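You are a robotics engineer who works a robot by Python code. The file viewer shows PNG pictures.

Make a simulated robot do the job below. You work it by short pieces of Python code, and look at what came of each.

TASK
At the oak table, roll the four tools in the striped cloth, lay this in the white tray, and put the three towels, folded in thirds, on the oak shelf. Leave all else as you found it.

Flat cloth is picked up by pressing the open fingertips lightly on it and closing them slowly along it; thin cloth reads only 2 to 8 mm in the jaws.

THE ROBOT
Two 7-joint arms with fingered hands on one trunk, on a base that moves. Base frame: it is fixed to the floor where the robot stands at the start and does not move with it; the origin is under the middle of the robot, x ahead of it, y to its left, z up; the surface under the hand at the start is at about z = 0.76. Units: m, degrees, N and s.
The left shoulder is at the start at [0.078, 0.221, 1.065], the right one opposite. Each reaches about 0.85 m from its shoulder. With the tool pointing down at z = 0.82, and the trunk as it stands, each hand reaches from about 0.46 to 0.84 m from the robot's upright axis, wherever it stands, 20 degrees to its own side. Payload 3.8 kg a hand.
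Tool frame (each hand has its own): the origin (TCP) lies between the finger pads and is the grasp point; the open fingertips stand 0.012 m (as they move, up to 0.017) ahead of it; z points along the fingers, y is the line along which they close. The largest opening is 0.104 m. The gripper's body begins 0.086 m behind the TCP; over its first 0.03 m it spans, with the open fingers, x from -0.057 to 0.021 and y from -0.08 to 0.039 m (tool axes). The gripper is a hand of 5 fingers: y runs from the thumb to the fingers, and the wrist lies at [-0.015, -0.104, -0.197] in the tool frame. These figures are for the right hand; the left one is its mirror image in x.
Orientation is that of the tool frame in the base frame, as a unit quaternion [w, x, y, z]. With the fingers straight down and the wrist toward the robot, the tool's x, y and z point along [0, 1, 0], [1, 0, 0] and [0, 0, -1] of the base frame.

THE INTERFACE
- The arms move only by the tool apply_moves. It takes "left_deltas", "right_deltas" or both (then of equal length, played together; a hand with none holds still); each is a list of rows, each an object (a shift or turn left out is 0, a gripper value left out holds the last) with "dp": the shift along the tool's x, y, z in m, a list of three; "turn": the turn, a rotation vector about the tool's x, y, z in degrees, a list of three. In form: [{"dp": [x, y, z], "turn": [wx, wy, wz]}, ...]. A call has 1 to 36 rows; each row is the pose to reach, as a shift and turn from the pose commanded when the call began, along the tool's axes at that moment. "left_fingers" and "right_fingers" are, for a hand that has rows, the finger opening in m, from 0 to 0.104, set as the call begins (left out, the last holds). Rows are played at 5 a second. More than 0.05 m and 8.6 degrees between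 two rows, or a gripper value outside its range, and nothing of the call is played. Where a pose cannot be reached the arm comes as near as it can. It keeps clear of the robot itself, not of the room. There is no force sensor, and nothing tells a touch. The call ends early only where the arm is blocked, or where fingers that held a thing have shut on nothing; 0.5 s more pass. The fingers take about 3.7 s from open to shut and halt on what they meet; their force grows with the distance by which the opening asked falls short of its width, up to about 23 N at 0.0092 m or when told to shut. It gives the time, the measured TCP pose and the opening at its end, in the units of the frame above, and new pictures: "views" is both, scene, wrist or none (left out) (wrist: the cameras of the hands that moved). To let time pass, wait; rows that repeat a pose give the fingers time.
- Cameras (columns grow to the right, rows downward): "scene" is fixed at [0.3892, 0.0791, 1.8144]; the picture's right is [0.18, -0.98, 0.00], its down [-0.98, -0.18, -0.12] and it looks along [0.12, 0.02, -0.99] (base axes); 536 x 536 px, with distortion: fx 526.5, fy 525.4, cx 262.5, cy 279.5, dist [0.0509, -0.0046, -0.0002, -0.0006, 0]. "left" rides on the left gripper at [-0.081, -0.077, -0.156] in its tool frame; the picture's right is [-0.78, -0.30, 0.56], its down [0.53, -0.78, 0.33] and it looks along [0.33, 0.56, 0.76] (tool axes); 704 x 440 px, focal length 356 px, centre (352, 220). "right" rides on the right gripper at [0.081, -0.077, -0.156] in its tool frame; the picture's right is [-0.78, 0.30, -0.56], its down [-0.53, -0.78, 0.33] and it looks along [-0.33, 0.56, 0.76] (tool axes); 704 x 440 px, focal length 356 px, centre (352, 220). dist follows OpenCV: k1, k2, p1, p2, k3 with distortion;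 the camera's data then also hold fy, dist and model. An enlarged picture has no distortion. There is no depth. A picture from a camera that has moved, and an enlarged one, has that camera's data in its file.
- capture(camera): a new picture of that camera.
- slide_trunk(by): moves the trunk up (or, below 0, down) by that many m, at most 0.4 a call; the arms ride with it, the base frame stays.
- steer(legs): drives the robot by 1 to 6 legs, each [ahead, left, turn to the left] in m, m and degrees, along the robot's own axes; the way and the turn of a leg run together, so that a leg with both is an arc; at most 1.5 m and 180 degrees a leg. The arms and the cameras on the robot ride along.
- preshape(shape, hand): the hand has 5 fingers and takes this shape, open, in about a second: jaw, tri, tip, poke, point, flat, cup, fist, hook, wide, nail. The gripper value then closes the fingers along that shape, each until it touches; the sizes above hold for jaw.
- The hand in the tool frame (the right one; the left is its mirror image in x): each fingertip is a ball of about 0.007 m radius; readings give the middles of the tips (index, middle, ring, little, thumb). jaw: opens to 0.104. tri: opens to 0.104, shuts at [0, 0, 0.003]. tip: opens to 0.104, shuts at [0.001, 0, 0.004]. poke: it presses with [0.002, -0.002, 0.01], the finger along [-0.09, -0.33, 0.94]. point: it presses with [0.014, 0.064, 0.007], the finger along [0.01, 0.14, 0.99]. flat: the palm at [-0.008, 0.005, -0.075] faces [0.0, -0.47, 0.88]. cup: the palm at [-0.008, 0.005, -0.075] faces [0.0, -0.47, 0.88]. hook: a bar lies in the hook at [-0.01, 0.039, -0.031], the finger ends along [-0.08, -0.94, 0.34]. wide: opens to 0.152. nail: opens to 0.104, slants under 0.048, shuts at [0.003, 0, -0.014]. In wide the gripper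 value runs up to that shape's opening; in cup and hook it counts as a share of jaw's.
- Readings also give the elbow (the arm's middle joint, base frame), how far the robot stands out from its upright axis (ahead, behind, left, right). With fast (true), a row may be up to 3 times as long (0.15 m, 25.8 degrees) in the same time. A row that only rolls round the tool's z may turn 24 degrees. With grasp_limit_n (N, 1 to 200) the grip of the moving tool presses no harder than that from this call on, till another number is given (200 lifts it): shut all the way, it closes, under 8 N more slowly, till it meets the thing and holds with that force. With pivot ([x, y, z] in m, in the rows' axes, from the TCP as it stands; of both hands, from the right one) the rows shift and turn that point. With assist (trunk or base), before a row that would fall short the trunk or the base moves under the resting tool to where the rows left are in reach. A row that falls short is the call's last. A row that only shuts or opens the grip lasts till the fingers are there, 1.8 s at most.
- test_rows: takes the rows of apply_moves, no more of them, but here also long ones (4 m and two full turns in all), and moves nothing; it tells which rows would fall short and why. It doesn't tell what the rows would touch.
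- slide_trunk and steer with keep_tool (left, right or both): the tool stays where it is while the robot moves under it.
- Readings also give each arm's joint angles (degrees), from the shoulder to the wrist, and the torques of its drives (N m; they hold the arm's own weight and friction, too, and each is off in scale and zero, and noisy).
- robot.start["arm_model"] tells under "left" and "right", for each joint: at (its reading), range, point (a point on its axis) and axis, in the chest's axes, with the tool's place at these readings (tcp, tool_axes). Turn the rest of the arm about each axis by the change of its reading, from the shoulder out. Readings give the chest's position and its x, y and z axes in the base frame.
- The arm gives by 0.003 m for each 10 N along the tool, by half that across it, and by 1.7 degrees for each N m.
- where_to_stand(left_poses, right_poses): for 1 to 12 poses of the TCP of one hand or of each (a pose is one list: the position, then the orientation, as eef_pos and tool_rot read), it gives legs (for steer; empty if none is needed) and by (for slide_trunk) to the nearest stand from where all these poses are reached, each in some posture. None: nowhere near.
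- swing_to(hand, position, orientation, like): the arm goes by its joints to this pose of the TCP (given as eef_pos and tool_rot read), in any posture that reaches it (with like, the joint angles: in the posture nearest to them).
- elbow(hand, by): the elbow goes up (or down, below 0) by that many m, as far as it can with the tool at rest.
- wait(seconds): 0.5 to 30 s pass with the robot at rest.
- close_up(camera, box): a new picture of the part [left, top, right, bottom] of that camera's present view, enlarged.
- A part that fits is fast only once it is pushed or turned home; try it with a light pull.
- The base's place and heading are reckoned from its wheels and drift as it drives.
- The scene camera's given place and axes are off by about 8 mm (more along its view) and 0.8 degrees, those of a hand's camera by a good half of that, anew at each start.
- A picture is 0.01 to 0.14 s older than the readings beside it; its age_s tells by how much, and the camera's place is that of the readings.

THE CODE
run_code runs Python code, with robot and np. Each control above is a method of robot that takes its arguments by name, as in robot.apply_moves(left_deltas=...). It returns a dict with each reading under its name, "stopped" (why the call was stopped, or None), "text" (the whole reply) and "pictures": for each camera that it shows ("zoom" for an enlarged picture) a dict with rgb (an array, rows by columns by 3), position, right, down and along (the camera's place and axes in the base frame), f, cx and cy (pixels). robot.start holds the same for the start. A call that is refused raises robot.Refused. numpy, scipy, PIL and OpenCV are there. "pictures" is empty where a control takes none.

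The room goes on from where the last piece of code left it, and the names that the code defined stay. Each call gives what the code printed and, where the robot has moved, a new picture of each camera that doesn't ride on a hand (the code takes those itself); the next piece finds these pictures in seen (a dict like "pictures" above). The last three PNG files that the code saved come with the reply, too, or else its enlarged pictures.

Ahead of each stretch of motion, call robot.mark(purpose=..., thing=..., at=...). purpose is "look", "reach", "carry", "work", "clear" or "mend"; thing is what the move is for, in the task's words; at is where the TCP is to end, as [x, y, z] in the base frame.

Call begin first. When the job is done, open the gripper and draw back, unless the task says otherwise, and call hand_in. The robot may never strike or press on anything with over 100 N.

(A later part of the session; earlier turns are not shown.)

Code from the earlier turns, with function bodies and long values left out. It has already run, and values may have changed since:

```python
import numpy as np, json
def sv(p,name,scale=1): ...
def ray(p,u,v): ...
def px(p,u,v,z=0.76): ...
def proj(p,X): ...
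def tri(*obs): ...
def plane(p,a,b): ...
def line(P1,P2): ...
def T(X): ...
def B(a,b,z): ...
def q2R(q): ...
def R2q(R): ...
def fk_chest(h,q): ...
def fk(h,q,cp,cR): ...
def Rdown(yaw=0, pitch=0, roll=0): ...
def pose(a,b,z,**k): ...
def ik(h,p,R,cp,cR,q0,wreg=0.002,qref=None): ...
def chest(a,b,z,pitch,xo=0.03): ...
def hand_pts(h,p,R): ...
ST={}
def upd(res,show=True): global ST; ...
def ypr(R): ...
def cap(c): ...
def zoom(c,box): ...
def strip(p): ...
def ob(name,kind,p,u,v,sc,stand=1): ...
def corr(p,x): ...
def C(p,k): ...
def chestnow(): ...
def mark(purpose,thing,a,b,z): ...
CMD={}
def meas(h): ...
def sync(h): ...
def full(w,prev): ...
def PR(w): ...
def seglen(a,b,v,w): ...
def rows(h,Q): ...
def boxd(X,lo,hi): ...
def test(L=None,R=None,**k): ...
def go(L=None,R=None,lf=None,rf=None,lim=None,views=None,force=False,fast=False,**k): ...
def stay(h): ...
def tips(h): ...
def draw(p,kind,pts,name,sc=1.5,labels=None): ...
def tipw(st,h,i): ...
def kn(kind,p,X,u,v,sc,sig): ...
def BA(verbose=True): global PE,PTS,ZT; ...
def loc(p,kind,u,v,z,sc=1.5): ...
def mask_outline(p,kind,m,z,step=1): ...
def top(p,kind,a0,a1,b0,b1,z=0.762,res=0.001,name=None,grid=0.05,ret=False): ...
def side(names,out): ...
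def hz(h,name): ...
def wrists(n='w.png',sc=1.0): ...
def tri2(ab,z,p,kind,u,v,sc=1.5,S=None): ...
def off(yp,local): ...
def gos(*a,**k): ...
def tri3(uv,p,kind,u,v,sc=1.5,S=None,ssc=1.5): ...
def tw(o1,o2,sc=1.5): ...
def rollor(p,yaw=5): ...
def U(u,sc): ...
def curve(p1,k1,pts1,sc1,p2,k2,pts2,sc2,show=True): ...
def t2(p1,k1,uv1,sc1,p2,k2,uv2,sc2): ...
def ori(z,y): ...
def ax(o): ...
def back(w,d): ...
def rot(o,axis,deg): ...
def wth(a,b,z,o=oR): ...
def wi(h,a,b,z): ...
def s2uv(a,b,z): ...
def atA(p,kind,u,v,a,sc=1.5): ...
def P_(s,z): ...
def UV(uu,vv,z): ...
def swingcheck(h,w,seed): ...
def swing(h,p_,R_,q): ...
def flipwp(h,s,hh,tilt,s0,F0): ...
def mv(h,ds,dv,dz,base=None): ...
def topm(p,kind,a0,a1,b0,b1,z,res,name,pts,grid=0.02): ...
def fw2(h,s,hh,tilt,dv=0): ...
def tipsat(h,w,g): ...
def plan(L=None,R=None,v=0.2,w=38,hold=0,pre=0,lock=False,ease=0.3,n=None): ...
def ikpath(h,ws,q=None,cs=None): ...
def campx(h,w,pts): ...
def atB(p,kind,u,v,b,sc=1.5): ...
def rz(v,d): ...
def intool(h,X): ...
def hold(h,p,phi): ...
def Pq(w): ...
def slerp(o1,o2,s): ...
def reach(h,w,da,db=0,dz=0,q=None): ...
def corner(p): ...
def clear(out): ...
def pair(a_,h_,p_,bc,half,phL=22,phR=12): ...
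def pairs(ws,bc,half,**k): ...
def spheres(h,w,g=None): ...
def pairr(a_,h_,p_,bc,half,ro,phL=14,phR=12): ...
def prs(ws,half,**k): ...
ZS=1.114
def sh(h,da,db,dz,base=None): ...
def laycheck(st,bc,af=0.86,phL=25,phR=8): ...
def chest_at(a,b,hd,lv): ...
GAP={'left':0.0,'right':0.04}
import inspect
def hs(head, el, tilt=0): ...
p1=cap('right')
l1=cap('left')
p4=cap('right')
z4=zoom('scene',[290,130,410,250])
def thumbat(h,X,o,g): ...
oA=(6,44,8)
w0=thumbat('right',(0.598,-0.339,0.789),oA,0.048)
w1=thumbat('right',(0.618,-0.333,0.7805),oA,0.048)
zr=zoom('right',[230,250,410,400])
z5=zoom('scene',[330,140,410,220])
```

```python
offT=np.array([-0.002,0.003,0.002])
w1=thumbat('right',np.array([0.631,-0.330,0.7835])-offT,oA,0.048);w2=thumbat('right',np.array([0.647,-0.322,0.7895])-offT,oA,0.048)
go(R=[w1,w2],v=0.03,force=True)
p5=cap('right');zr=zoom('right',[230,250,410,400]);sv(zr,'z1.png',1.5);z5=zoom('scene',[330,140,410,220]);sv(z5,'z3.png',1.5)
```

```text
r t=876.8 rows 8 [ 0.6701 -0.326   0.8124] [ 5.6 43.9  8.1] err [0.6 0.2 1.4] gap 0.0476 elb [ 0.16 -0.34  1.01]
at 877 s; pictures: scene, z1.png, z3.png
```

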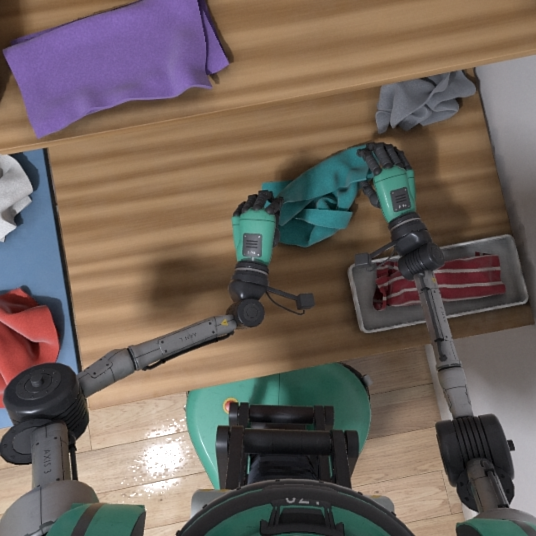

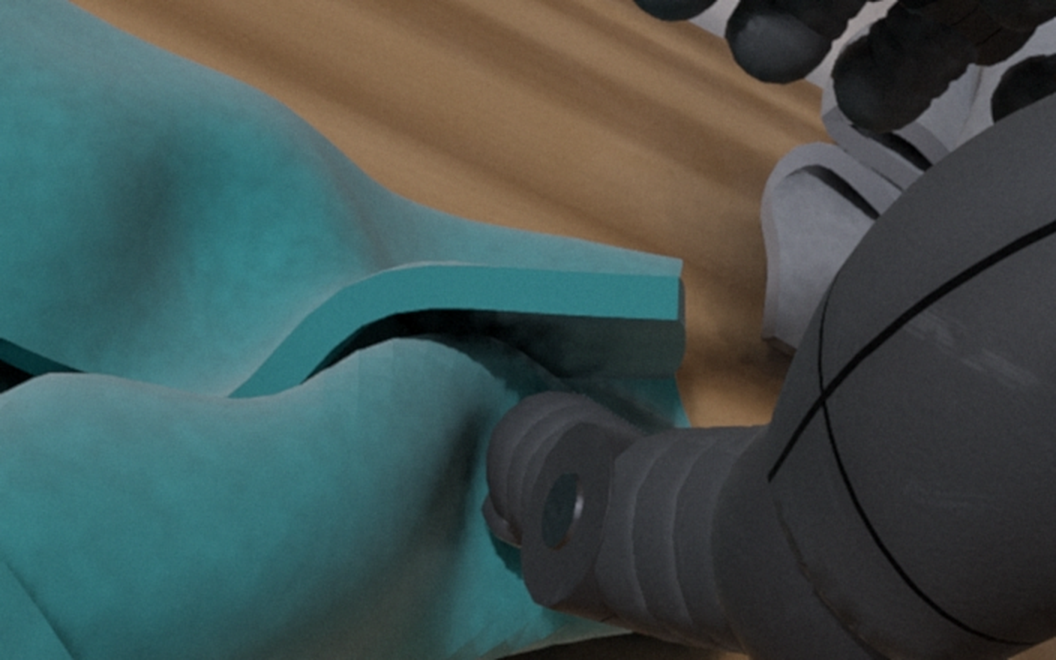

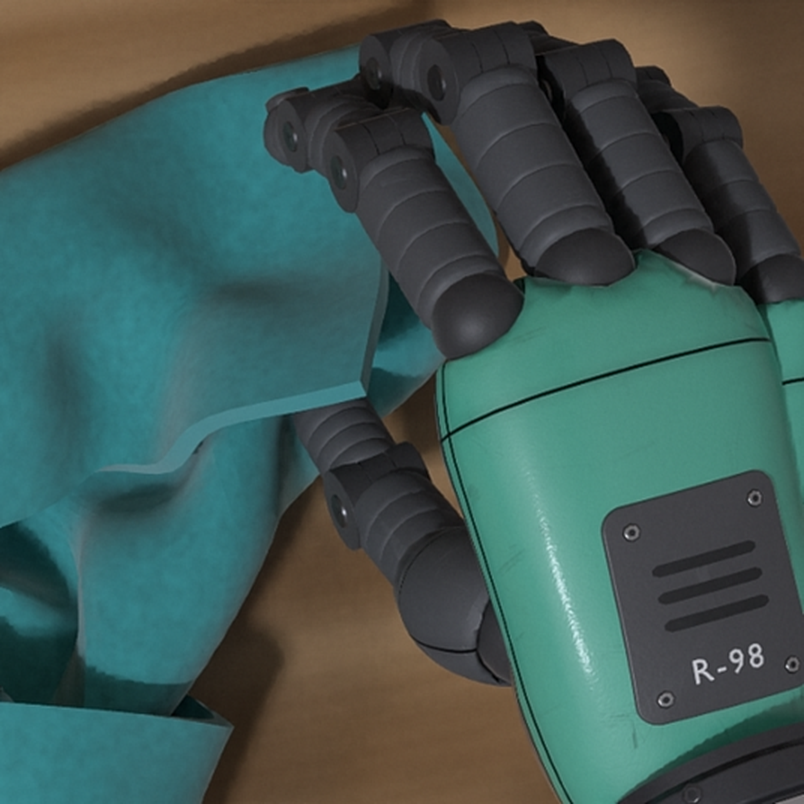

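```python
print('A under',t2(zr,'right',(678,318),1.5,z5,'scene',(366,397),1.5))
curve(z5,'scene',[(330,405),(290,414),(250,422),(210,436)],1.5,zr,'right',[(678,318),(560,313),(450,310),(390,318),(340,345),(305,380)],1.5)
print('long');curve(z5,'scene',[(375,360),(386,310),(389,270)],1.5,zr,'right',[(681,318),(685,345),(682,368),(676,380)],1.5)
print(tipsat('right',CMD['right'],0.048).round(3)+offT, tipsat('right',CMD['right'],0.0).round(3)+offT)
```

```text
A under (array([ 0.6442, -0.3244,  0.8118]), 0.001)
(330, 405) [ 0.6455 -0.3173  0.8075] 0.0 [590. 314.]
(290, 414) [ 0.6464 -0.31    0.8037] 0.0 [512. 312.]
(250, 422) [ 0.6475 -0.303   0.7994] 0.0 [434. 312.]
(210, 436) [ 0.6484 -0.2964  0.7916] 0.0 [345. 342.]
long
(375, 360) [ 0.6523 -0.3284  0.8079] 0.0006 [681. 318.]
(386, 310) [ 0.6634 -0.3337  0.8021] 0.0 [681. 319.]
(389, 270) [ 0.6725 -0.3373  0.7976] 0.0 [681. 319.]
[[ 0.692 -0.317  0.832]
 [ 0.694 -0.334  0.83 ]
 [ 0.693 -0.351  0.83 ]
 [ 0.686 -0.368  0.838]
 [ 0.647 -0.322  0.79 ]] [[ 0.675 -0.317  0.816]
 [ 0.676 -0.333  0.813]
 [ 0.675 -0.351  0.814]
 [ 0.668 -0.368  0.821]
 [ 0.664 -0.323  0.806]]
at 877 s; pictures: none, as the robot has not moved
```

```python
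w=sh('right',-0.002,0.003,0.013)
go(R=[w],rf=0.028,n=3,hold=1,lim=18,force=True);GAP['right']=0.028
zr=zoom('right',[230,230,410,380]);sv(zr,'z1.png',1.5);z5=zoom('scene',[330,140,410,220]);sv(z5,'z3.png',1.5)
```

```text
r t=878.4 rows 4 [ 0.6679 -0.3228  0.8256] [ 5.7 44.   8.2] err [0.4 0.4 1.6] gap 0.0276 elb [ 0.15 -0.35  1.01]
at 878 s; pictures: scene, z1.png, z3.png
```

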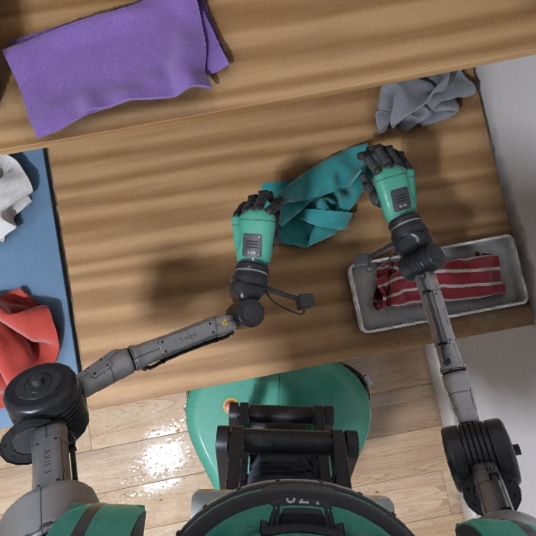

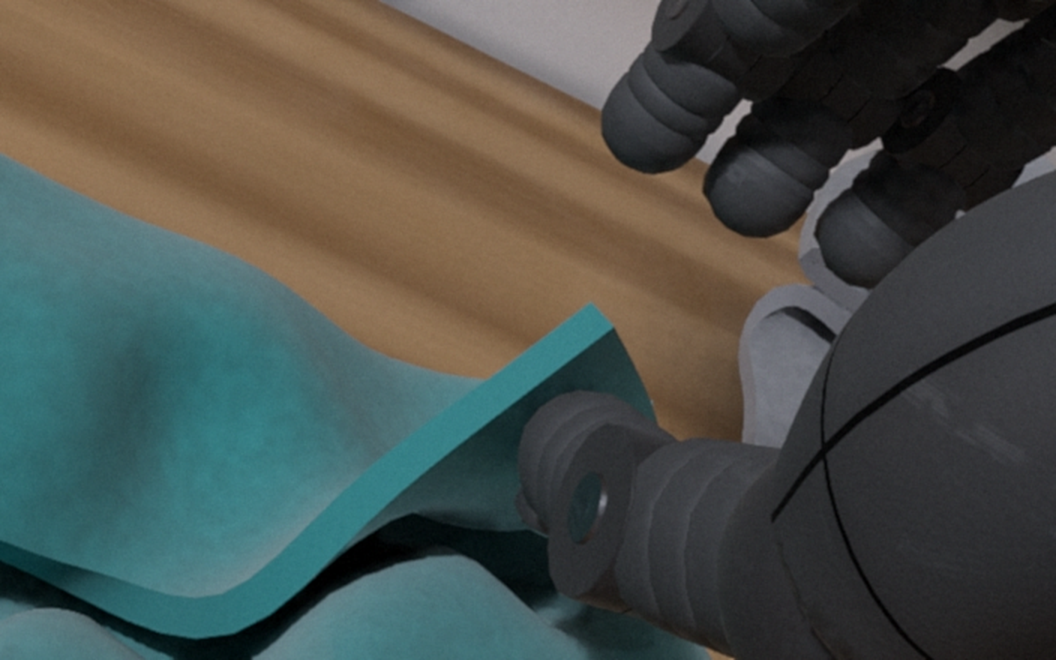

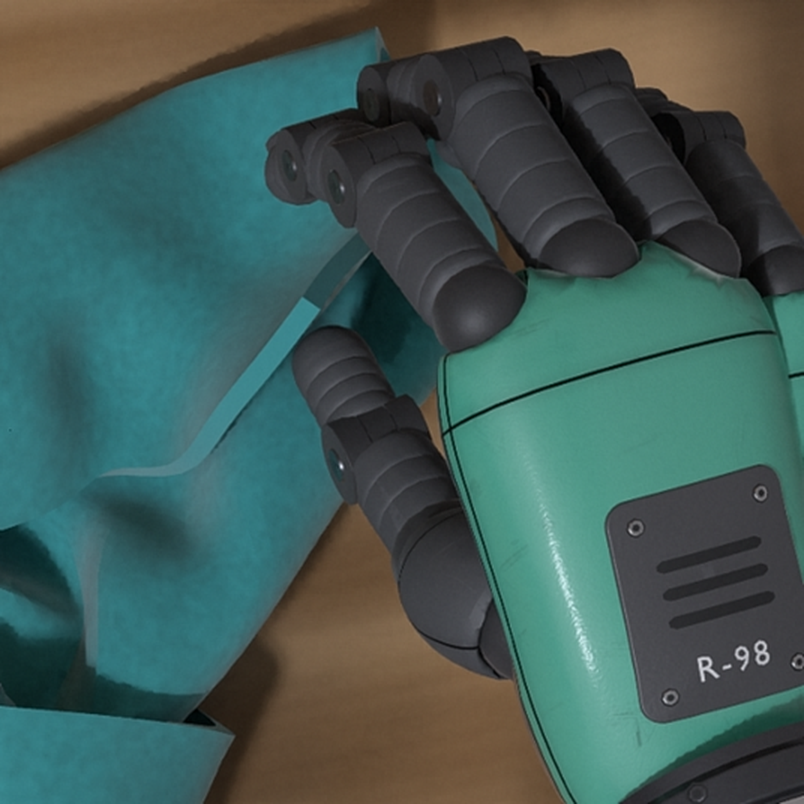

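```python
print('A under',t2(zr,'right',(614,328),1.5,z5,'scene',(321,311),1.5))
print('thumb',t2(zr,'right',(582,455),1.5,z5,'scene',(332,362),1.5), tipsat('right',CMD['right'],0.028)[4])
curve(z5,'scene',[(290,352),(260,392),(225,432),(190,468)],1.5,zr,'right',[(614,328),(500,415),(400,495),(340,555),(270,615),(200,637)],1.5)
print('long');curve(zr,'right',[(632,360),(650,400),(657,420)],1.5,z5,'scene',[(321,311),(345,280),(372,250),(385,230)],1.5)
```

```text
A under (array([ 0.6604, -0.3171,  0.8216]), 0.0008)
thumb (array([ 0.6534, -0.3197,  0.809 ]), 0.0005) [ 0.6543 -0.3222  0.8074]
(290, 352) [ 0.6569 -0.3114  0.8099] 0.0 [517. 402.]
(260, 392) [ 0.6525 -0.3058  0.8014] 0.0 [438. 465.]
(225, 432) [ 0.6495 -0.3003  0.7877] 0.0 [336. 558.]
(190, 468) [ 0.6462 -0.2939  0.7782] 0.0 [242. 624.]
long
(632, 360) [ 0.6678 -0.3245  0.8152] 0.0 [347. 277.]
(650, 400) [ 0.6734 -0.3314  0.8084] 0.0 [369. 254.]
(657, 420) [ 0.6769 -0.335   0.8044] 0.0 [379. 240.]
at 878 s; pictures: none, as the robot has not moved
```

```python
w=(0.667,-0.3215,0.8005,18,31,6)
print(tipsat('right',w,0.028).round(3))
go(R=[w],v=0.04,w=22,force=True)
zr=zoom('right',[230,230,410,380]);sv(zr,'z0.png',1.5)
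go(R=stay('right'),rf=0.0,lim=18,n=2,force=True);GAP['right']=0.0
zr=zoom('right',[230,230,410,380]);sv(zr,'z1.png',1.5);z5=zoom('scene',[330,140,410,220]);sv(z5,'z3.png',1.5)
```

```text
[[ 0.684 -0.31   0.808]
 [ 0.69  -0.326  0.807]
 [ 0.693 -0.343  0.808]
 [ 0.692 -0.361  0.818]
 [ 0.651 -0.325  0.787]]
  r t=880.0 rows 6 [ 0.6674 -0.3216  0.8022] [18.  31.2  5.8] err [ 0.4 -0.1  1.7] gap 0.028 elb [ 0.2  -0.42  1.07]
  r t=882.0 rows 2 [ 0.6673 -0.3213  0.8018] [18.2 31.2  5.9] err [0.3 0.2 1.3] gap 0.0 elb [ 0.2  -0.42  1.07]
at 882 s; pictures: scene, z0.png, z1.png, z3.png
```

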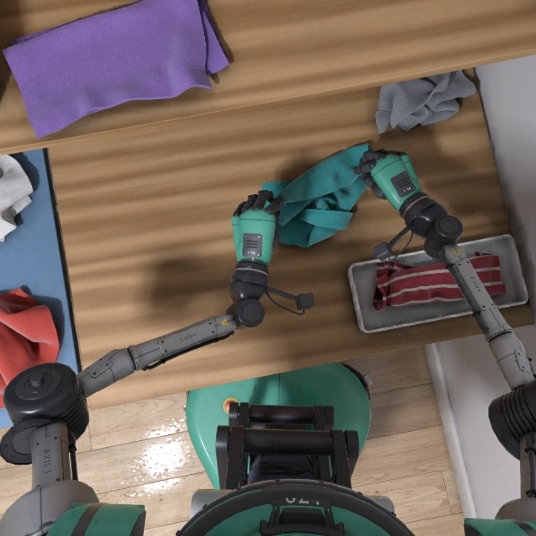

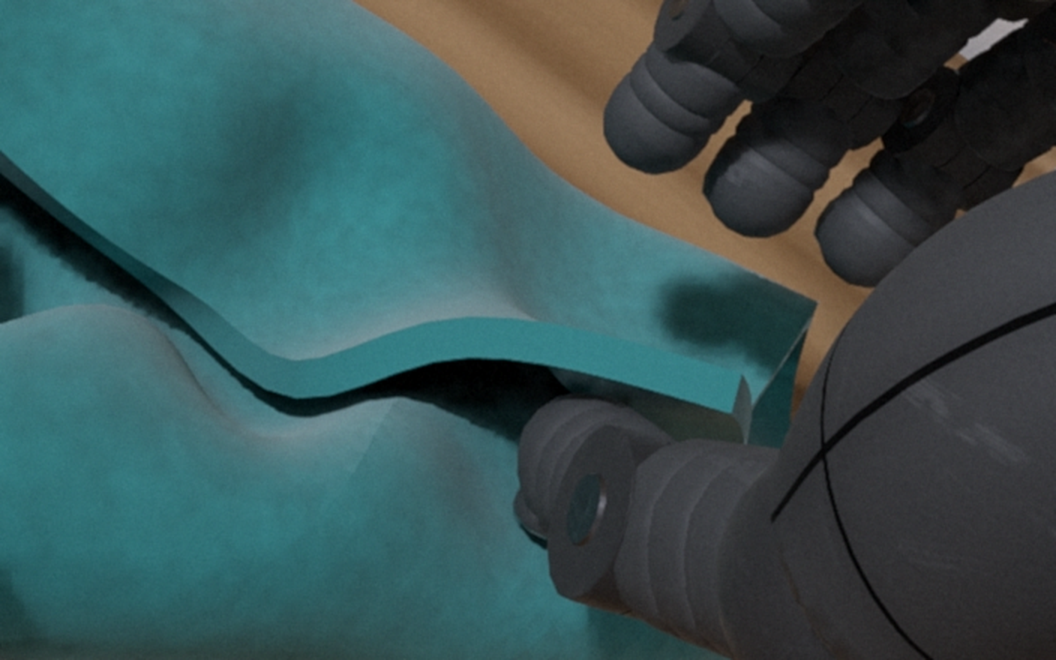

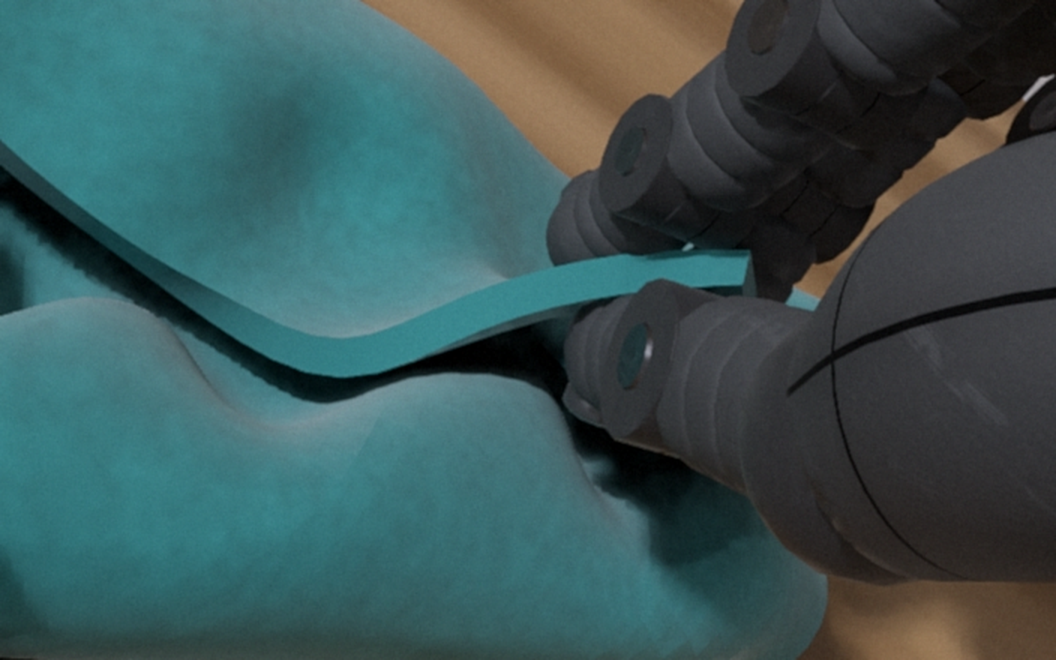

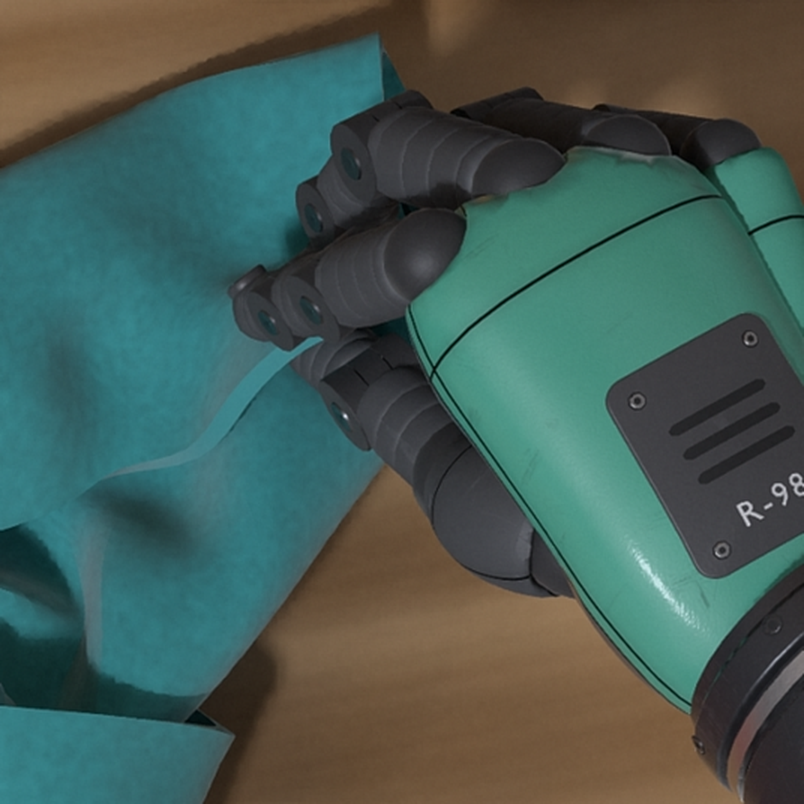

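```python
hL=hold('left',45,25);hR=hold('right',45,12)
wL=[(0.625,-0.115,0.95,*hL),(0.615,-0.11,1.08,*hL),(0.615,-0.11,1.24,*hL)]
wR=[(0.645,-0.328,0.90,12,38,8),(0.618,-0.336,1.07,*hR),(0.615,-0.338,1.24,*hR)]
r=test(L=wL,R=wR,lock=True,v=0.12);print(r['text'][:30])
mark('carry','teal towel',0.615,-0.224,1.24)
go(L=wL,R=wR,v=0.12,lock=True,force=True)
p1=cap('right');l1=cap('left');sv(p1,'r.png',1.5);sv(l1,'l.png',1.5);z4=zoom('scene',[240,60,500,300]);sv(z4,'z3.png',1.5)
```

```text
21 rows {'shelf': 0.062, 'wall': 0.155, 'hands': 0.114, 'ends': 0.201}
every row is in reach
left fingertips at the last pose, as now bent (base frame): [[0.617, 0.114, 1.242], [0.618, 0.131, 1.237], [0.612, 0.147, 1.234], [0.603, 0.163, 1.238], [0.611, 0.119, 1.235]]
right fingertips at the last pose, as now bent (base frame): [[0.697, -0.083, 1.242], [0.705, -0.099, 1.24], [0.708, -0.116, 1.238], [0.711, -0.134, 1.245], [0.693, -0.094, 1.233]]
every row is in reach
left fin
STOPPED stopped in row 18 (right hand): the arm was blocked; the commanded pose is now the measured one
  l t=886.0 rows 21 [ 0.6155 -0.1086  1.1522] [-18.5  48.  -17.5] err [0. 0. 0.] gap 0.0 elb [0.39 0.31 1.17]
  r t=886.0 rows 21 [ 0.6155 -0.3354  1.15  ] [ 8.6 45.8  8.3] err [0. 0. 0.] gap 0.0 elb [ 0.12 -0.55  1.21]
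Traceback (most recent call last):
  File "code366", line 6, in <module>
    go(L=wL,R=wR,v=0.12,lock=True,force=True)
    ~~^^^^^^^^^^^^^^^^^^^^^^^^^^^^^^^^^^^^^^^
  File "code14", line 85, in go
    if res['stopped']: raise RuntimeError(res['text'])
                       ^^^^^^^^^^^^^^^^^^^^^^^^^^^^^^^
RuntimeError: time_s: 886.0
left_eef_pos: [0.6131, 0.1213, 1.1522]
left_tool_rot: [0.378, 0.579, 0.696, 0.195]
left_finger_gap: 0.0
left_shape: jaw
left_fingertips: [[-0.0061, 0.0003, 0.0038], [0.0119, 0.0036, 0.0053], [0.0281, -0.0007, 0.0005], [0.0425, 0.0019, -0.0128], [0.0009, -0.0069, 0.0023]]
left_joint angles: [56.4, 48.1, -71.0, 129.9, -14.9, -70.4, 97.2]
left_joint torques: [13.3, 1.48, 8.66, 2.75, -0.81, 0.18, -0.09]
left_elbow: [0.249, 0.4339, 1.166]
right_eef_pos: [0.6951, -0.0901, 1.15]
right_tool_rot: [0.137, 0.485, 0.781, 0.369]
right_finger_gap: 0.0
right_shape: jaw
right_fingertips: [[0.0065, 0.003, 0.0055], [-0.0106, 0.004, 0.0041], [-0.0268, 0.0002, 0.0001], [-0.0424, 0.0021, -0.0119], [-0.0008, -0.0082, 0.0041]]
right_joint angles: [51.5, 67.5, -57.9, 118.3, 5.9, -25.0, 78.3]
right_joint torques: [11.42, 5.17, 8.72, 2.35, -0.42, 0.42, 0.01]
right_elbow: [0.307, -0.468, 1.2078]
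left joints allow a turn about the tool's z of: [350.0, -90.0]
right joints allow a turn about the tool's z of: [140.0, -310.0]
trunk travel left (down, up): [-0.354, 0.102]
robot x, y, heading: [0.1116, -0.0079, 8.2]
stands out: [0.6, 0.39, 0.48, 0.56]
chest position: [0.0883, -0.0121, 1.2834]
chest axes: [[0.9899, 0.1388, -0.0292], [-0.1389, 0.9903, -0.0005], [0.0288, 0.0045, 0.9996]]
stopped in row 18 (right hand): the arm was blocked; the commanded pose is now the measured one
at 886 s; pictures: scene
```

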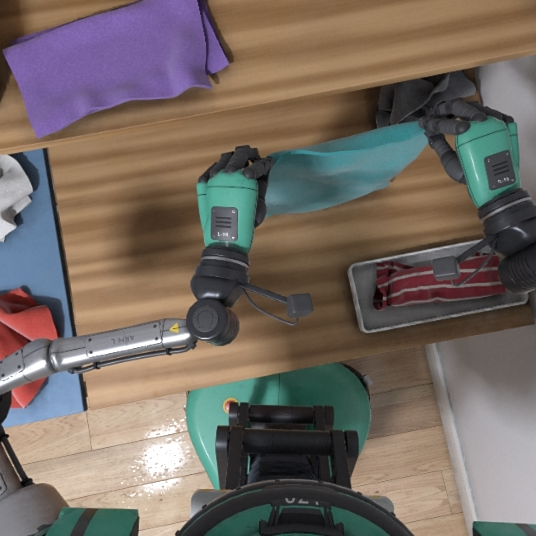

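```python
mark('mend','right elbow away from the wall',*CMD['right'][:3])
res=robot.elbow(hand='right',by=-0.2);upd(res);sync('left');sync('right');print(res['stands out'])
p1=cap('right');l1=cap('left');sv(p1,'r.png',1.5);sv(l1,'l.png',1.5);z4=zoom('scene',[240,60,500,300]);sv(z4,'z3.png',1.5)
```

```text
t 888.5 stopped None
  left T [ 0.6152 -0.1096  1.1521] ypr [-18.5  47.9 -17.4] gap 0.0 q [56.3, 48.1, -71.0, 129.9, -15.0, -70.4, 97.2] elb [0.39 0.31 1.17]
  right T [ 0.6154 -0.3367  1.1496] ypr [ 8.9 45.8  8.2] gap 0.0 q [15.6, 11.2, 2.2, 118.2, 37.6, -51.8, -9.4] elb [ 0.15 -0.35  1.01]
[0.6, 0.39, 0.48, 0.33]
at 889 s; pictures: scene, r.png, l.png, z3.png
```

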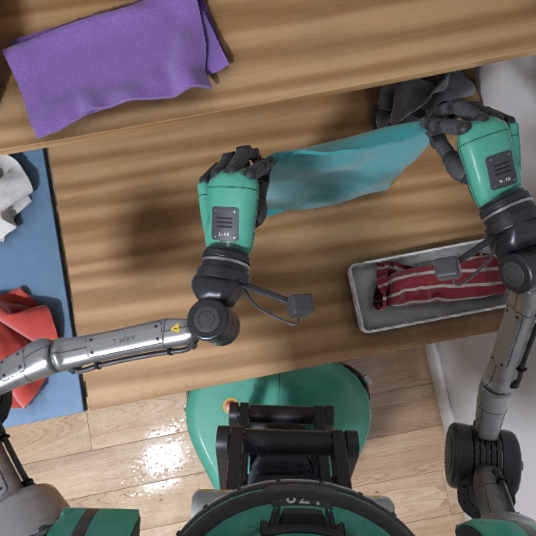

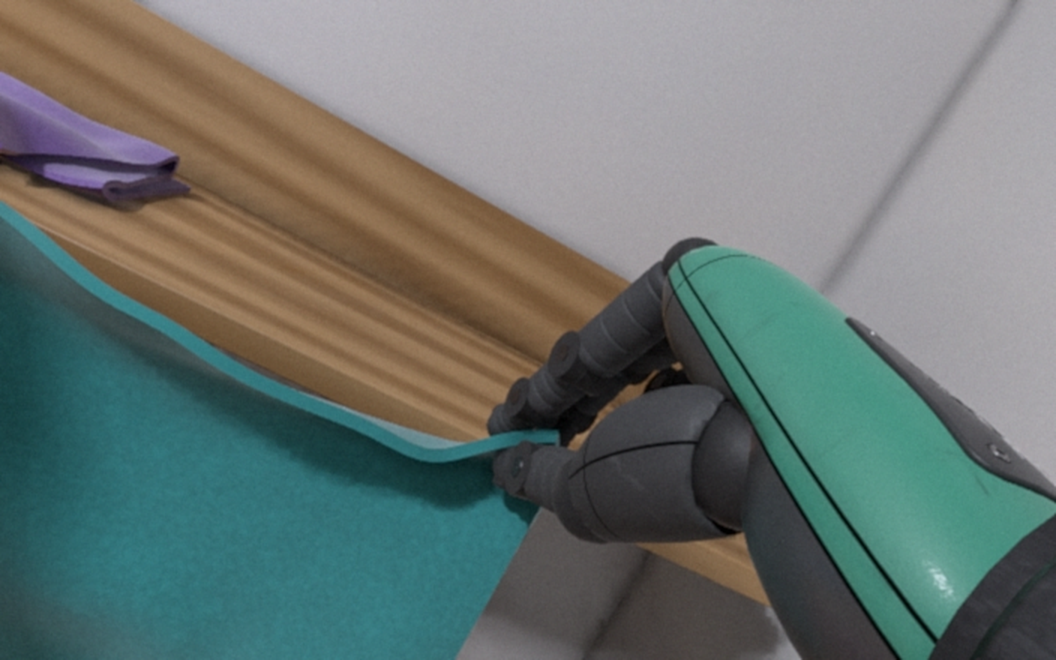

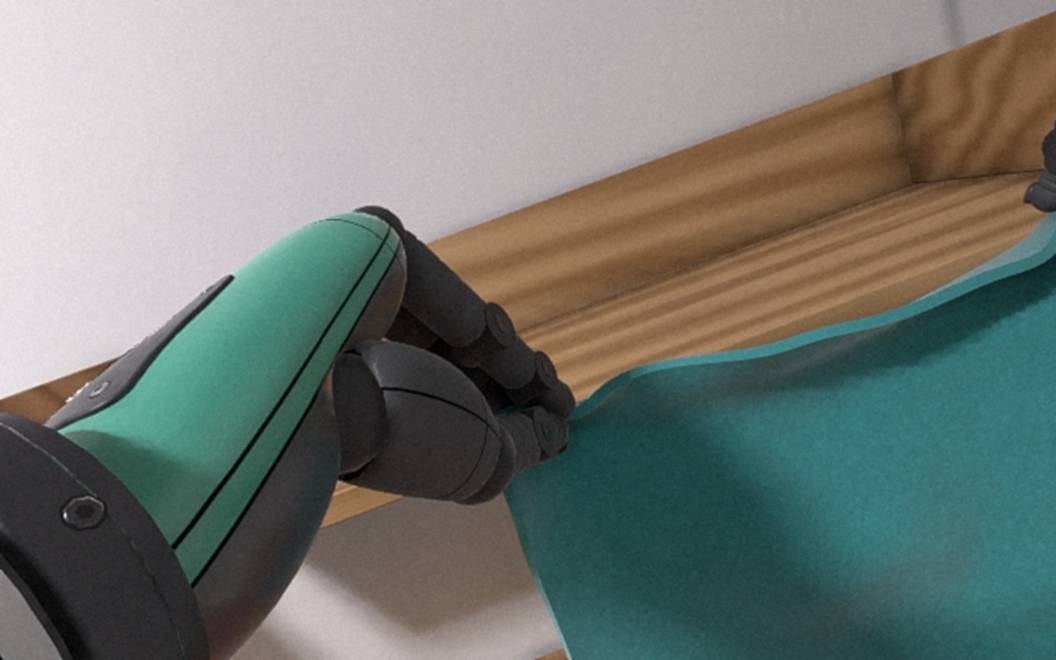

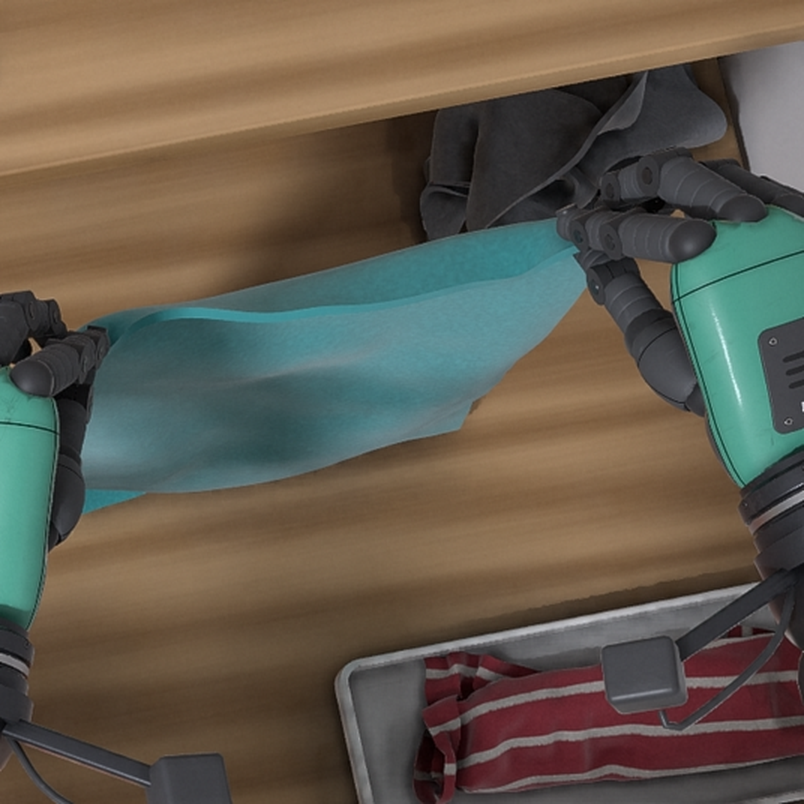

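```python
am=robot.start['arm_model']['right'];print(np.round(am['point'],3),am['range'])
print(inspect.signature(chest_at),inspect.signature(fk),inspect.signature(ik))
cs=chest_at(0.14,-0.05,-12,'hi');print(cs)
print(chestnow())
```

```text
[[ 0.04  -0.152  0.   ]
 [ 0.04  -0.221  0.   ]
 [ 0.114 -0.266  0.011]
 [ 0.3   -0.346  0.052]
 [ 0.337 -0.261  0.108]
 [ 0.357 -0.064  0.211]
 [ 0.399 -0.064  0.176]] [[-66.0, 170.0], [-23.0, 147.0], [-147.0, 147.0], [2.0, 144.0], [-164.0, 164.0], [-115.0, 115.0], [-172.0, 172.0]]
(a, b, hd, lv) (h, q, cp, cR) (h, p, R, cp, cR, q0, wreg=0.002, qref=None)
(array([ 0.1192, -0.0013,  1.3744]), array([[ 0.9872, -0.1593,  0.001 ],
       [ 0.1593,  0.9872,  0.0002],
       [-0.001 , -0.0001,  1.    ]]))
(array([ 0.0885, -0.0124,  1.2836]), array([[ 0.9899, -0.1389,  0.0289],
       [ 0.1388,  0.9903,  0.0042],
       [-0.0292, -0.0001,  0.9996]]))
at 889 s; pictures: none, as the robot has not moved
```

```python
L1,L2=0.293,0.329
def armgeo(h,w,cs):
    sg=1 if h=='right' else -1
    S=T(cs[0]+cs[1]@np.array([0.04,-0.221*sg,0]));W=np.array(w[:3])+off(w[3:],[-0.015*sg,-0.104,-0.197])
    d=np.linalg.norm(W-S);u=(W-S)/d;x=(L1**2-L2**2+d*d)/(2*d);r_=np.sqrt(max(L1**2-x*x,0))
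    return d,(S+u*x)[1]-r_*np.sqrt(1-u[1]**2)
half=0.118;bc=-0.38
key=[(0.63,0.45,60),(0.75,0.45,64),(0.855,0.44,68),(0.73,0.27,50),(0.865,0.14,48),(0.884,0.165,52),(0.751,0.037,38)]
for st in [(0.10,-0.048,-13),(0.14,-0.05,-12),(0.15,-0.01,-14),(0.16,0.0,-15),(0.17,0.02,-16),(0.17,0.02,-20)]:
    cs=chest_at(*st,'hi');P=prs([(*k,bc,0) for k in key],half,phL=18,phR=10)
    print(st,'R d',[round(armgeo('right',w,cs)[0],2) for w in P['R']],'eb',[round(armgeo('right',w,cs)[1],2) for w in P['R']],'L d',[round(armgeo('left',w,cs)[0],2) for w in P['L']])
```

```text
(0.1, -0.048, -13) R d [np.float64(0.49), np.float64(0.58), np.float64(0.66), np.float64(0.54), np.float64(0.66), np.float64(0.67), np.float64(0.58)] eb [np.float64(-0.55), np.float64(-0.5), np.float64(-0.4), np.float64(-0.53), np.float64(-0.4), np.float64(-0.4), np.float64(-0.49)] L d [np.float64(0.48), np.float64(0.55), np.float64(0.62), np.float64(0.51), np.float64(0.62), np.float64(0.63), np.float64(0.55)]
(0.14, -0.05, -12) R d [np.float64(0.46), np.float64(0.54), np.float64(0.62), np.float64(0.5), np.float64(0.62), np.float64(0.63), np.float64(0.54)] eb [np.float64(-0.56), np.float64(-0.53), np.float64(-0.4), np.float64(-0.55), np.float64(-0.42), np.float64(-0.4), np.float64(-0.53)] L d [np.float64(0.46), np.float64(0.52), np.float64(0.59), np.float64(0.48), np.float64(0.59), np.float64(0.6), np.float64(0.52)]
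(0.15, -0.01, -14) R d [np.float64(0.48), np.float64(0.56), np.float64(0.64), np.float64(0.52), np.float64(0.64), np.float64(0.65), np.float64(0.56)] eb [np.float64(-0.52), np.float64(-0.49), np.float64(-0.38), np.float64(-0.51), np.float64(-0.38), np.float64(-0.38), np.float64(-0.48)] L d [np.float64(0.48), np.float64(0.54), np.float64(0.6), np.float64(0.5), np.float64(0.6), np.float64(0.61), np.float64(0.54)]
(0.16, 0.0, -15) R d [np.float64(0.49), np.float64(0.56), np.float64(0.64), np.float64(0.52), np.float64(0.64), np.float64(0.65), np.float64(0.57)] eb [np.float64(-0.51), np.float64(-0.48), np.float64(-0.37), np.float64(-0.5), np.float64(-0.37), np.float64(-0.37), np.float64(-0.47)] L d [np.float64(0.48), np.float64(0.54), np.float64(0.6), np.float64(0.5), np.float64(0.59), np.float64(0.6), np.float64(0.54)]
(0.17, 0.02, -16) R d [np.float64(0.5), np.float64(0.57), np.float64(0.65), np.float64(0.53), np.float64(0.64), np.float64(0.66), np.float64(0.57)] eb [np.float64(-0.49), np.float64(-0.46), np.float64(-0.36), np.float64(-0.48), np.float64(-0.36), np.float64(-0.36), np.float64(-0.45)] L d [np.float64(0.49), np.float64(0.54), np.float64(0.6), np.float64(0.51), np.float64(0.6), np.float64(0.61), np.float64(0.54)]
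(0.17, 0.02, -20) R d [np.float64(0.51), np.float64(0.59), np.float64(0.66), np.float64(0.55), np.float64(0.66), np.float64(0.67), np.float64(0.59)] eb [np.float64(-0.48), np.float64(-0.44), np.float64(-0.36), np.float64(-0.47), np.float64(-0.36), np.float64(-0.36), np.float64(-0.44)] L d [np.float64(0.48), np.float64(0.53), np.float64(0.59), np.float64(0.49), np.float64(0.58), np.float64(0.59), np.float64(0.53)]
at 889 s; pictures: none, as the robot has not moved
```

```python
mark('carry','teal towel',0.615,-0.224,1.245)
res=robot.slide_trunk(by=0.095);upd(res);sync('left');sync('right');print(res['stands out'],res['chest position'],res['trunk travel left (down, up)'])
z4=zoom('scene',[170,330,400,500]);sv(z4,'z3.png',1.5)
```

```text
t 890.4 stopped None
  left T [ 0.6151 -0.1105  1.2456] ypr [-18.6  47.8 -17.2] gap 0.0 q [19.1, 25.0, -35.2, 128.0, -19.9, -59.0, 62.4] elb [0.29 0.24 1.13]
  right T [ 0.6154 -0.3365  1.243 ] ypr [ 8.9 45.8  8.2] gap 0.0 q [15.5, 25.7, -6.1, 116.1, 37.7, -42.8, 4.4] elb [ 0.13 -0.41  1.13]
[0.6, 0.39, 0.39, 0.41] [0.08, -0.0141, 1.3798] [-0.449, 0.007]
at 891 s; pictures: scene, z3.png
```

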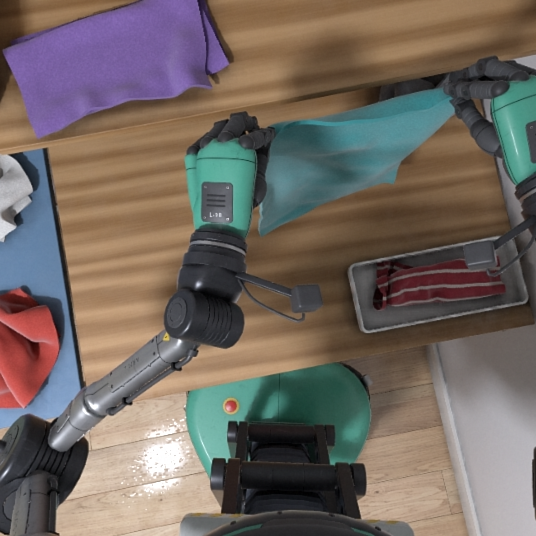

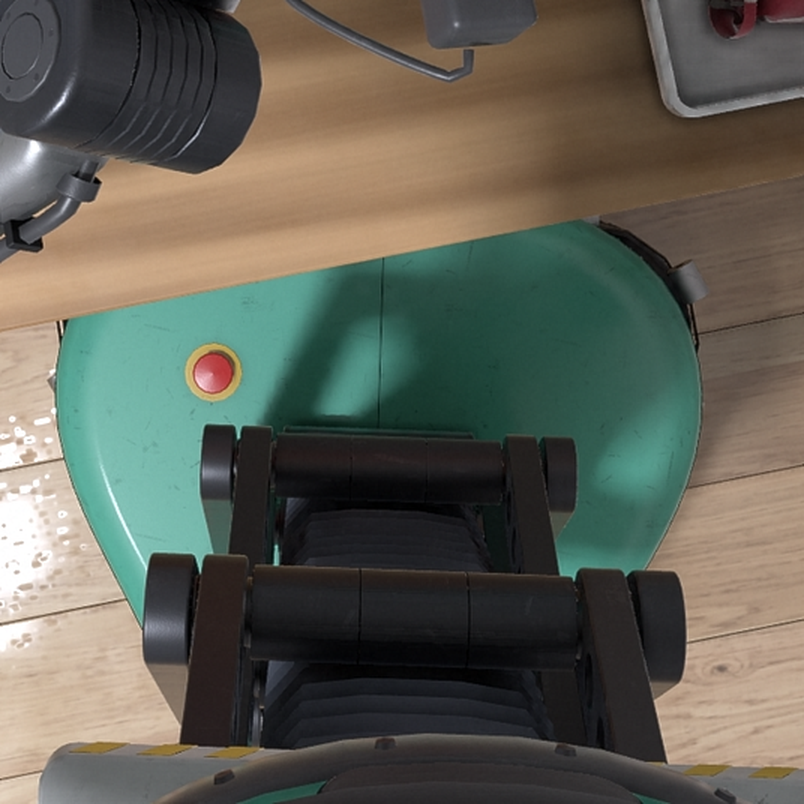

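```python
cs=chest_at(0.18,-0.005,-12,'hi');P=prs([(*k,bc,0) for k in key],half,phL=18,phR=10)
print('R d',np.round([armgeo('right',w,cs) for w in P['R']],2).T,'L d',np.round([armgeo('left',w,cs)[0] for w in P['L']],2))
mark('carry','teal towel',0.615,-0.224,1.245)
res=robot.steer(legs=[[0.067,0.058,1]],keep_tool='both');upd(res);sync('left');sync('right')
x,y,hd=res['robot x, y, heading'];print(T([x,y,0]),hd-21.2,res['stands out'],res['chest position'])
```

```text
R d [[ 0.46  0.54  0.61  0.5   0.61  0.62  0.54]
 [-0.52 -0.5  -0.43 -0.51 -0.43 -0.4  -0.5 ]] L d [0.48 0.53 0.59 0.49 0.58 0.6  0.53]
t 893.6 stopped stopped in leg 1: the robot was blocked (the scanner: something stands in the base's way); the commanded pose is now the measured one
  left T [ 0.615  -0.1103  1.2464] ypr [-18.4  47.8 -17.3] gap 0.0 q [18.3, 23.0, -37.5, 129.8, -23.1, -61.4, 62.3] elb [0.3  0.24 1.12]
  right T [ 0.615  -0.3369  1.2449] ypr [ 8.6 46.   8.3] gap 0.0 q [11.8, 28.0, -2.9, 119.7, 39.7, -42.9, 4.6] elb [ 0.13 -0.41  1.13]
[ 0.1214 -0.04    0.    ] -13.0 [0.58, 0.38, 0.38, 0.42] [0.0938, 0.0015, 1.3792]
at 894 s; pictures: scene
```

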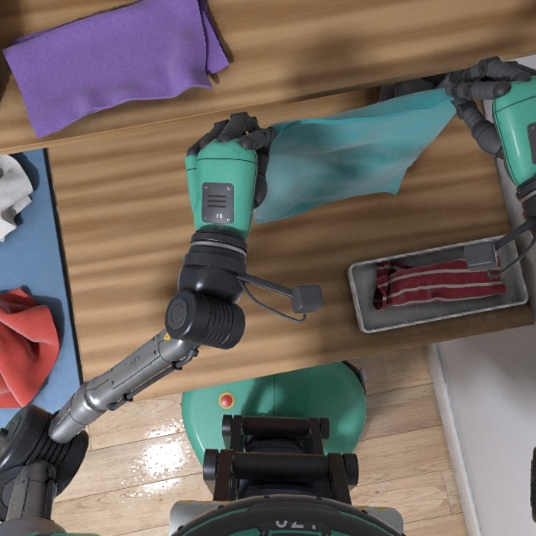

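```python
key=[(0.63,0.45,60),(0.75,0.45,64),(0.855,0.44,68),(0.73,0.27,50),(0.86,0.14,48),(0.877,0.165,52),(0.751,0.037,38)]
for st in [(0.121,-0.04,-13),(0.15,-0.05,-13),(0.17,-0.058,-13),(0.17,-0.065,-10)]:
    cs=chest_at(*st,'hi');P=prs([(*k,bc,0) for k in key],half,phL=18,phR=10)
    print(st,'R d',np.round([armgeo('right',w,cs) for w in P['R']],3).T,'L d',np.round([armgeo('left',w,cs)[0] for w in P['L']],2))
z4=zoom('scene',[60,330,300,500]);sv(z4,'z3.png',1.5)
```

```text
(0.121, -0.04, -13) R d [[ 0.481  0.565  0.647  0.525  0.64   0.652  0.569]
 [-0.546 -0.504 -0.395 -0.53  -0.395 -0.395 -0.501]] L d [0.47 0.54 0.61 0.5  0.6  0.61 0.54]
(0.15, -0.05, -13) R d [[ 0.455  0.537  0.617  0.496  0.61   0.621  0.54 ]
 [-0.56  -0.53  -0.433 -0.55  -0.453 -0.411 -0.529]] L d [0.45 0.51 0.58 0.47 0.57 0.58 0.51]
(0.17, -0.058, -13) R d [[ 0.437  0.517  0.597  0.475  0.589  0.6    0.519]
 [-0.569 -0.547 -0.481 -0.563 -0.492 -0.476 -0.546]] L d [0.43 0.49 0.56 0.45 0.55 0.56 0.49]
(0.17, -0.065, -10) R d [[ 0.424  0.504  0.583  0.461  0.575  0.586  0.505]
 [-0.578 -0.56  -0.504 -0.574 -0.513 -0.501 -0.559]] L d [0.44 0.5  0.57 0.46 0.56 0.57 0.5 ]
at 896 s; pictures: z3.png
```

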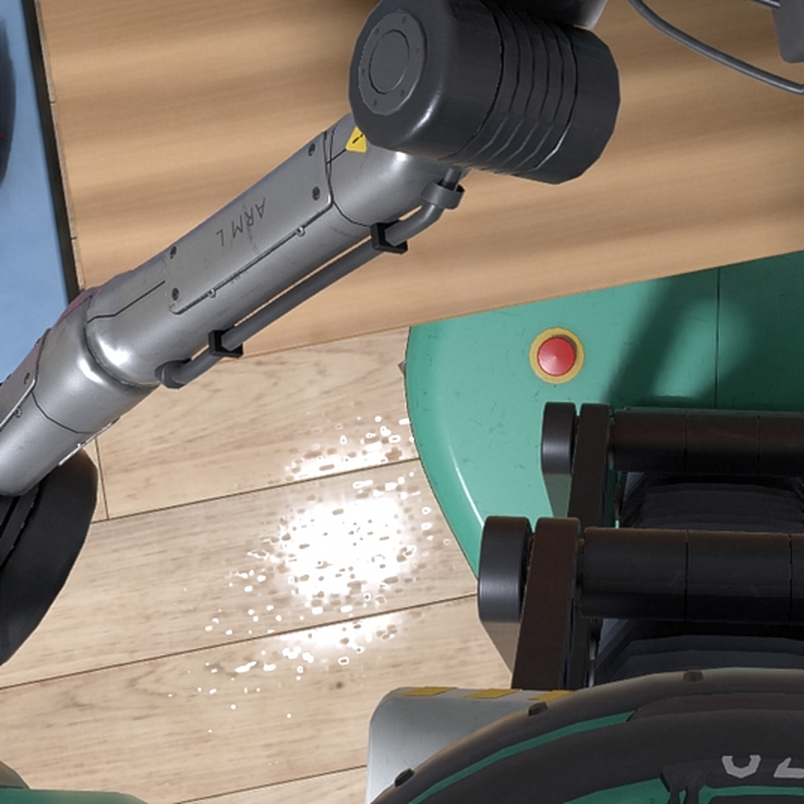

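```python
half=0.117
P=prs([(0.625,0.28,53,-0.226,0)],half,phL=22,phR=11)
print(test(**P,lock=True)['text'][:25])
mark('carry','teal towel',0.635,-0.226,ZS+0.46)
go(**P,v=0.13,lock=True,force=True);print(ST['stands out'])
if T(ST['right_elbow'])[1]>-0.48:
    P=prs([(0.635,0.46,62,-0.23,0)],half,phL=20,phR=10)
    go(**P,v=0.13,lock=True,force=True);print(ST['stands out'])
```

```text
6 rows {'shelf': 0.152, 'wall': 0.165, 'hands': 0.112, 'ends': 0.209}
every row is in reach
left fingertips at the last pose, as now bent (base frame): [[0.626, 0.118, 1.394], [0.627, 0.136, 1.391], [0.621, 0.151, 1.388], [0.611, 0.167, 1.393], [0.621, 0.123, 1.387]]
right fingertips at the last pose, as now bent (base frame): [[0.709, -0.084, 1.395], [0.717, -0.1, 1.394], [0.72, -0.117, 1.391], [0.721, -0.136, 1.398], [0.705, -0.094, 1.385]]
every row is in reach
lef
  l t=898.4 rows 8 [ 0.6249 -0.1091  1.3937] [-17.9  55.  -12.8] err [-0.1 -0.1 -0.3] gap 0.0 elb [0.38 0.19 1.17]
  r t=898.4 rows 8 [ 0.6249 -0.3424  1.3941] [ 8.8 53.5  6.5] err [-0.1  0.6  0.1] gap 0.0 elb [ 0.2  -0.43  1.17]
[0.59, 0.38, 0.35, 0.43]
  l t=900.8 rows 9 [ 0.6352 -0.1139  1.5745] [-18.1  63.8  -9.3] err [ 0.2 -0.9  0.5] gap 0.0 elb [0.46 0.16 1.3 ]
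  r t=900.8 rows 9 [ 0.6349 -0.3468  1.574 ] [ 9.1 62.4  4.6] err [-0.1  0.2  0. ] gap 0.0 elb [ 0.29 -0.43  1.27]
[0.6, 0.38, 0.34, 0.42]
at 901 s; pictures: scene
```

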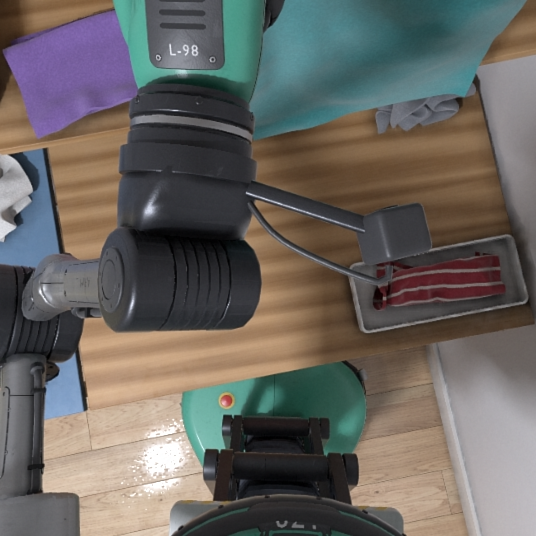

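```python
mark('carry','teal towel',0.675,-0.24,ZS+0.46)
res=robot.steer(legs=[[0.043,-0.005,0]]);upd(res);sync('left');sync('right')
x,y,hd=res['robot x, y, heading'];print(T([x,y,0]),hd-21.2,res['stands out'],res['chest position'])
```

```text
t 902.8 stopped stopped in leg 1: the robot was blocked (the scanner: something stands in the base's way); the commanded pose is now the measured one
  left T [ 0.6353 -0.1136  1.5741] ypr [-18.1  63.7  -9.4] gap 0.0 q [69.1, 13.1, -33.9, 117.5, -4.9, -82.5, 45.9] elb [0.46 0.16 1.3 ]
  right T [ 0.6349 -0.3466  1.5738] ypr [ 9.1 62.4  4.6] gap 0.0 q [59.8, 26.2, -6.9, 107.7, 40.1, -60.1, 12.5] elb [ 0.28 -0.43  1.27]
[ 0.1214 -0.04    0.    ] -13.0 [0.6, 0.38, 0.34, 0.42] [0.0939, 0.0014, 1.3794]
at 903 s; pictures: scene
```

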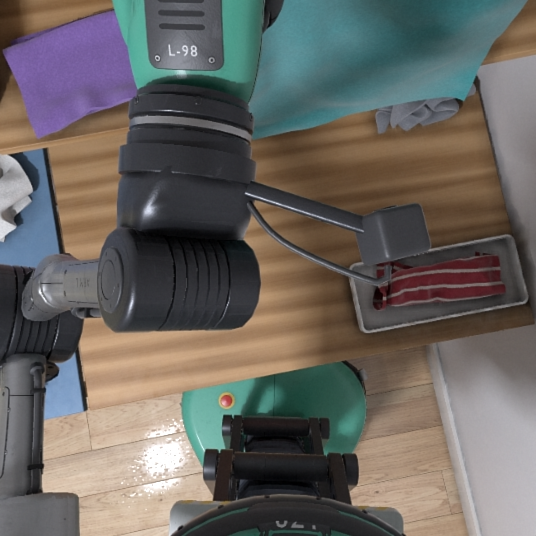

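```python
cs=chestnow()
key=[(0.75,0.46,64),(0.85,0.44,68),(0.855,0.40,68),(0.73,0.27,50),(0.86,0.14,48),(0.877,0.165,52),(0.751,0.037,38)]
for phR in (10,0,-8,-15):
  for bc in (-0.38,-0.36):
    P=prs([(*k,bc,0) for k in key],half,phL=20,phR=phR)
    print(phR,bc,'R d',np.round([armgeo('right',w,cs)[0] for w in P['R']],3),'L d',np.round([armgeo('left',w,cs)[0] for w in P['L']],3))
P=prs([(*k,-0.375,0) for k in key[:3]],half,phL=20,phR=-5)
r=test(**P,lock=True,v=0.2);print(r['text'][:600])
```

```text
10 -0.38 R d [0.57  0.645 0.641 0.528 0.644 0.656 0.573] L d [0.541 0.605 0.6   0.499 0.603 0.613 0.543]
10 -0.36 R d [0.56  0.636 0.632 0.517 0.635 0.647 0.563] L d [0.528 0.593 0.589 0.485 0.591 0.602 0.53 ]
0 -0.38 R d [0.55  0.626 0.622 0.507 0.625 0.637 0.552] L d [0.541 0.605 0.6   0.499 0.603 0.613 0.543]
0 -0.36 R d [0.541 0.618 0.614 0.497 0.618 0.629 0.543] L d [0.528 0.593 0.589 0.485 0.591 0.602 0.53 ]
-8 -0.38 R d [0.538 0.615 0.611 0.493 0.615 0.626 0.54 ] L d [0.541 0.605 0.6   0.499 0.603 0.613 0.543]
-8 -0.36 R d [0.53  0.608 0.604 0.485 0.608 0.619 0.532] L d [0.528 0.593 0.589 0.485 0.591 0.602 0.53 ]
-15 -0.38 R d [0.53  0.609 0.605 0.485 0.609 0.62  0.533] L d [0.541 0.605 0.6   0.499 0.603 0.613 0.543]
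-15 -0.36 R d [0.523 0.603 0.598 0.477 0.602 0.614 0.525] L d [0.528 0.593 0.589 0.485 0.591 0.602 0.53 ]
10 rows {'shelf': 0.319, 'wall': 0.06, 'hands': 0.064, 'ends': 0.242}
every row is in reach
left fingertips at the last pose, as now bent (base frame): [[0.895, 0.062, 1.514], [0.895, 0.081, 1.514], [0.889, 0.096, 1.51], [0.878, 0.112, 1.515], [0.891, 0.069, 1.506]]
right fingertips at the last pose, as now bent (base frame): [[0.979, -0.141, 1.516], [0.983, -0.159, 1.517], [0.983, -0.176, 1.515], [0.977, -0.194, 1.522], [0.976, -0.151, 1.506]]
every row is in reach
left fingertips at the last pose, as now bent (base frame): [[0.895, 0.062, 1.514], [0.895, 0.081, 1.514], [0.889, 0.096, 1.51], [0.878, 0.112, 1.515], [0.891, 0.069, 1.506]]
right fingertips at the last pose, as now bent (base frame): [[0.979, -0.141, 1.516], [0.983, -0.159, 1.517], [0.983, -0.176, 1.515], [0.977, -0.194, 1.522], [0.976, -0.151, 1.506]]
at 903 s; pictures: scene
```

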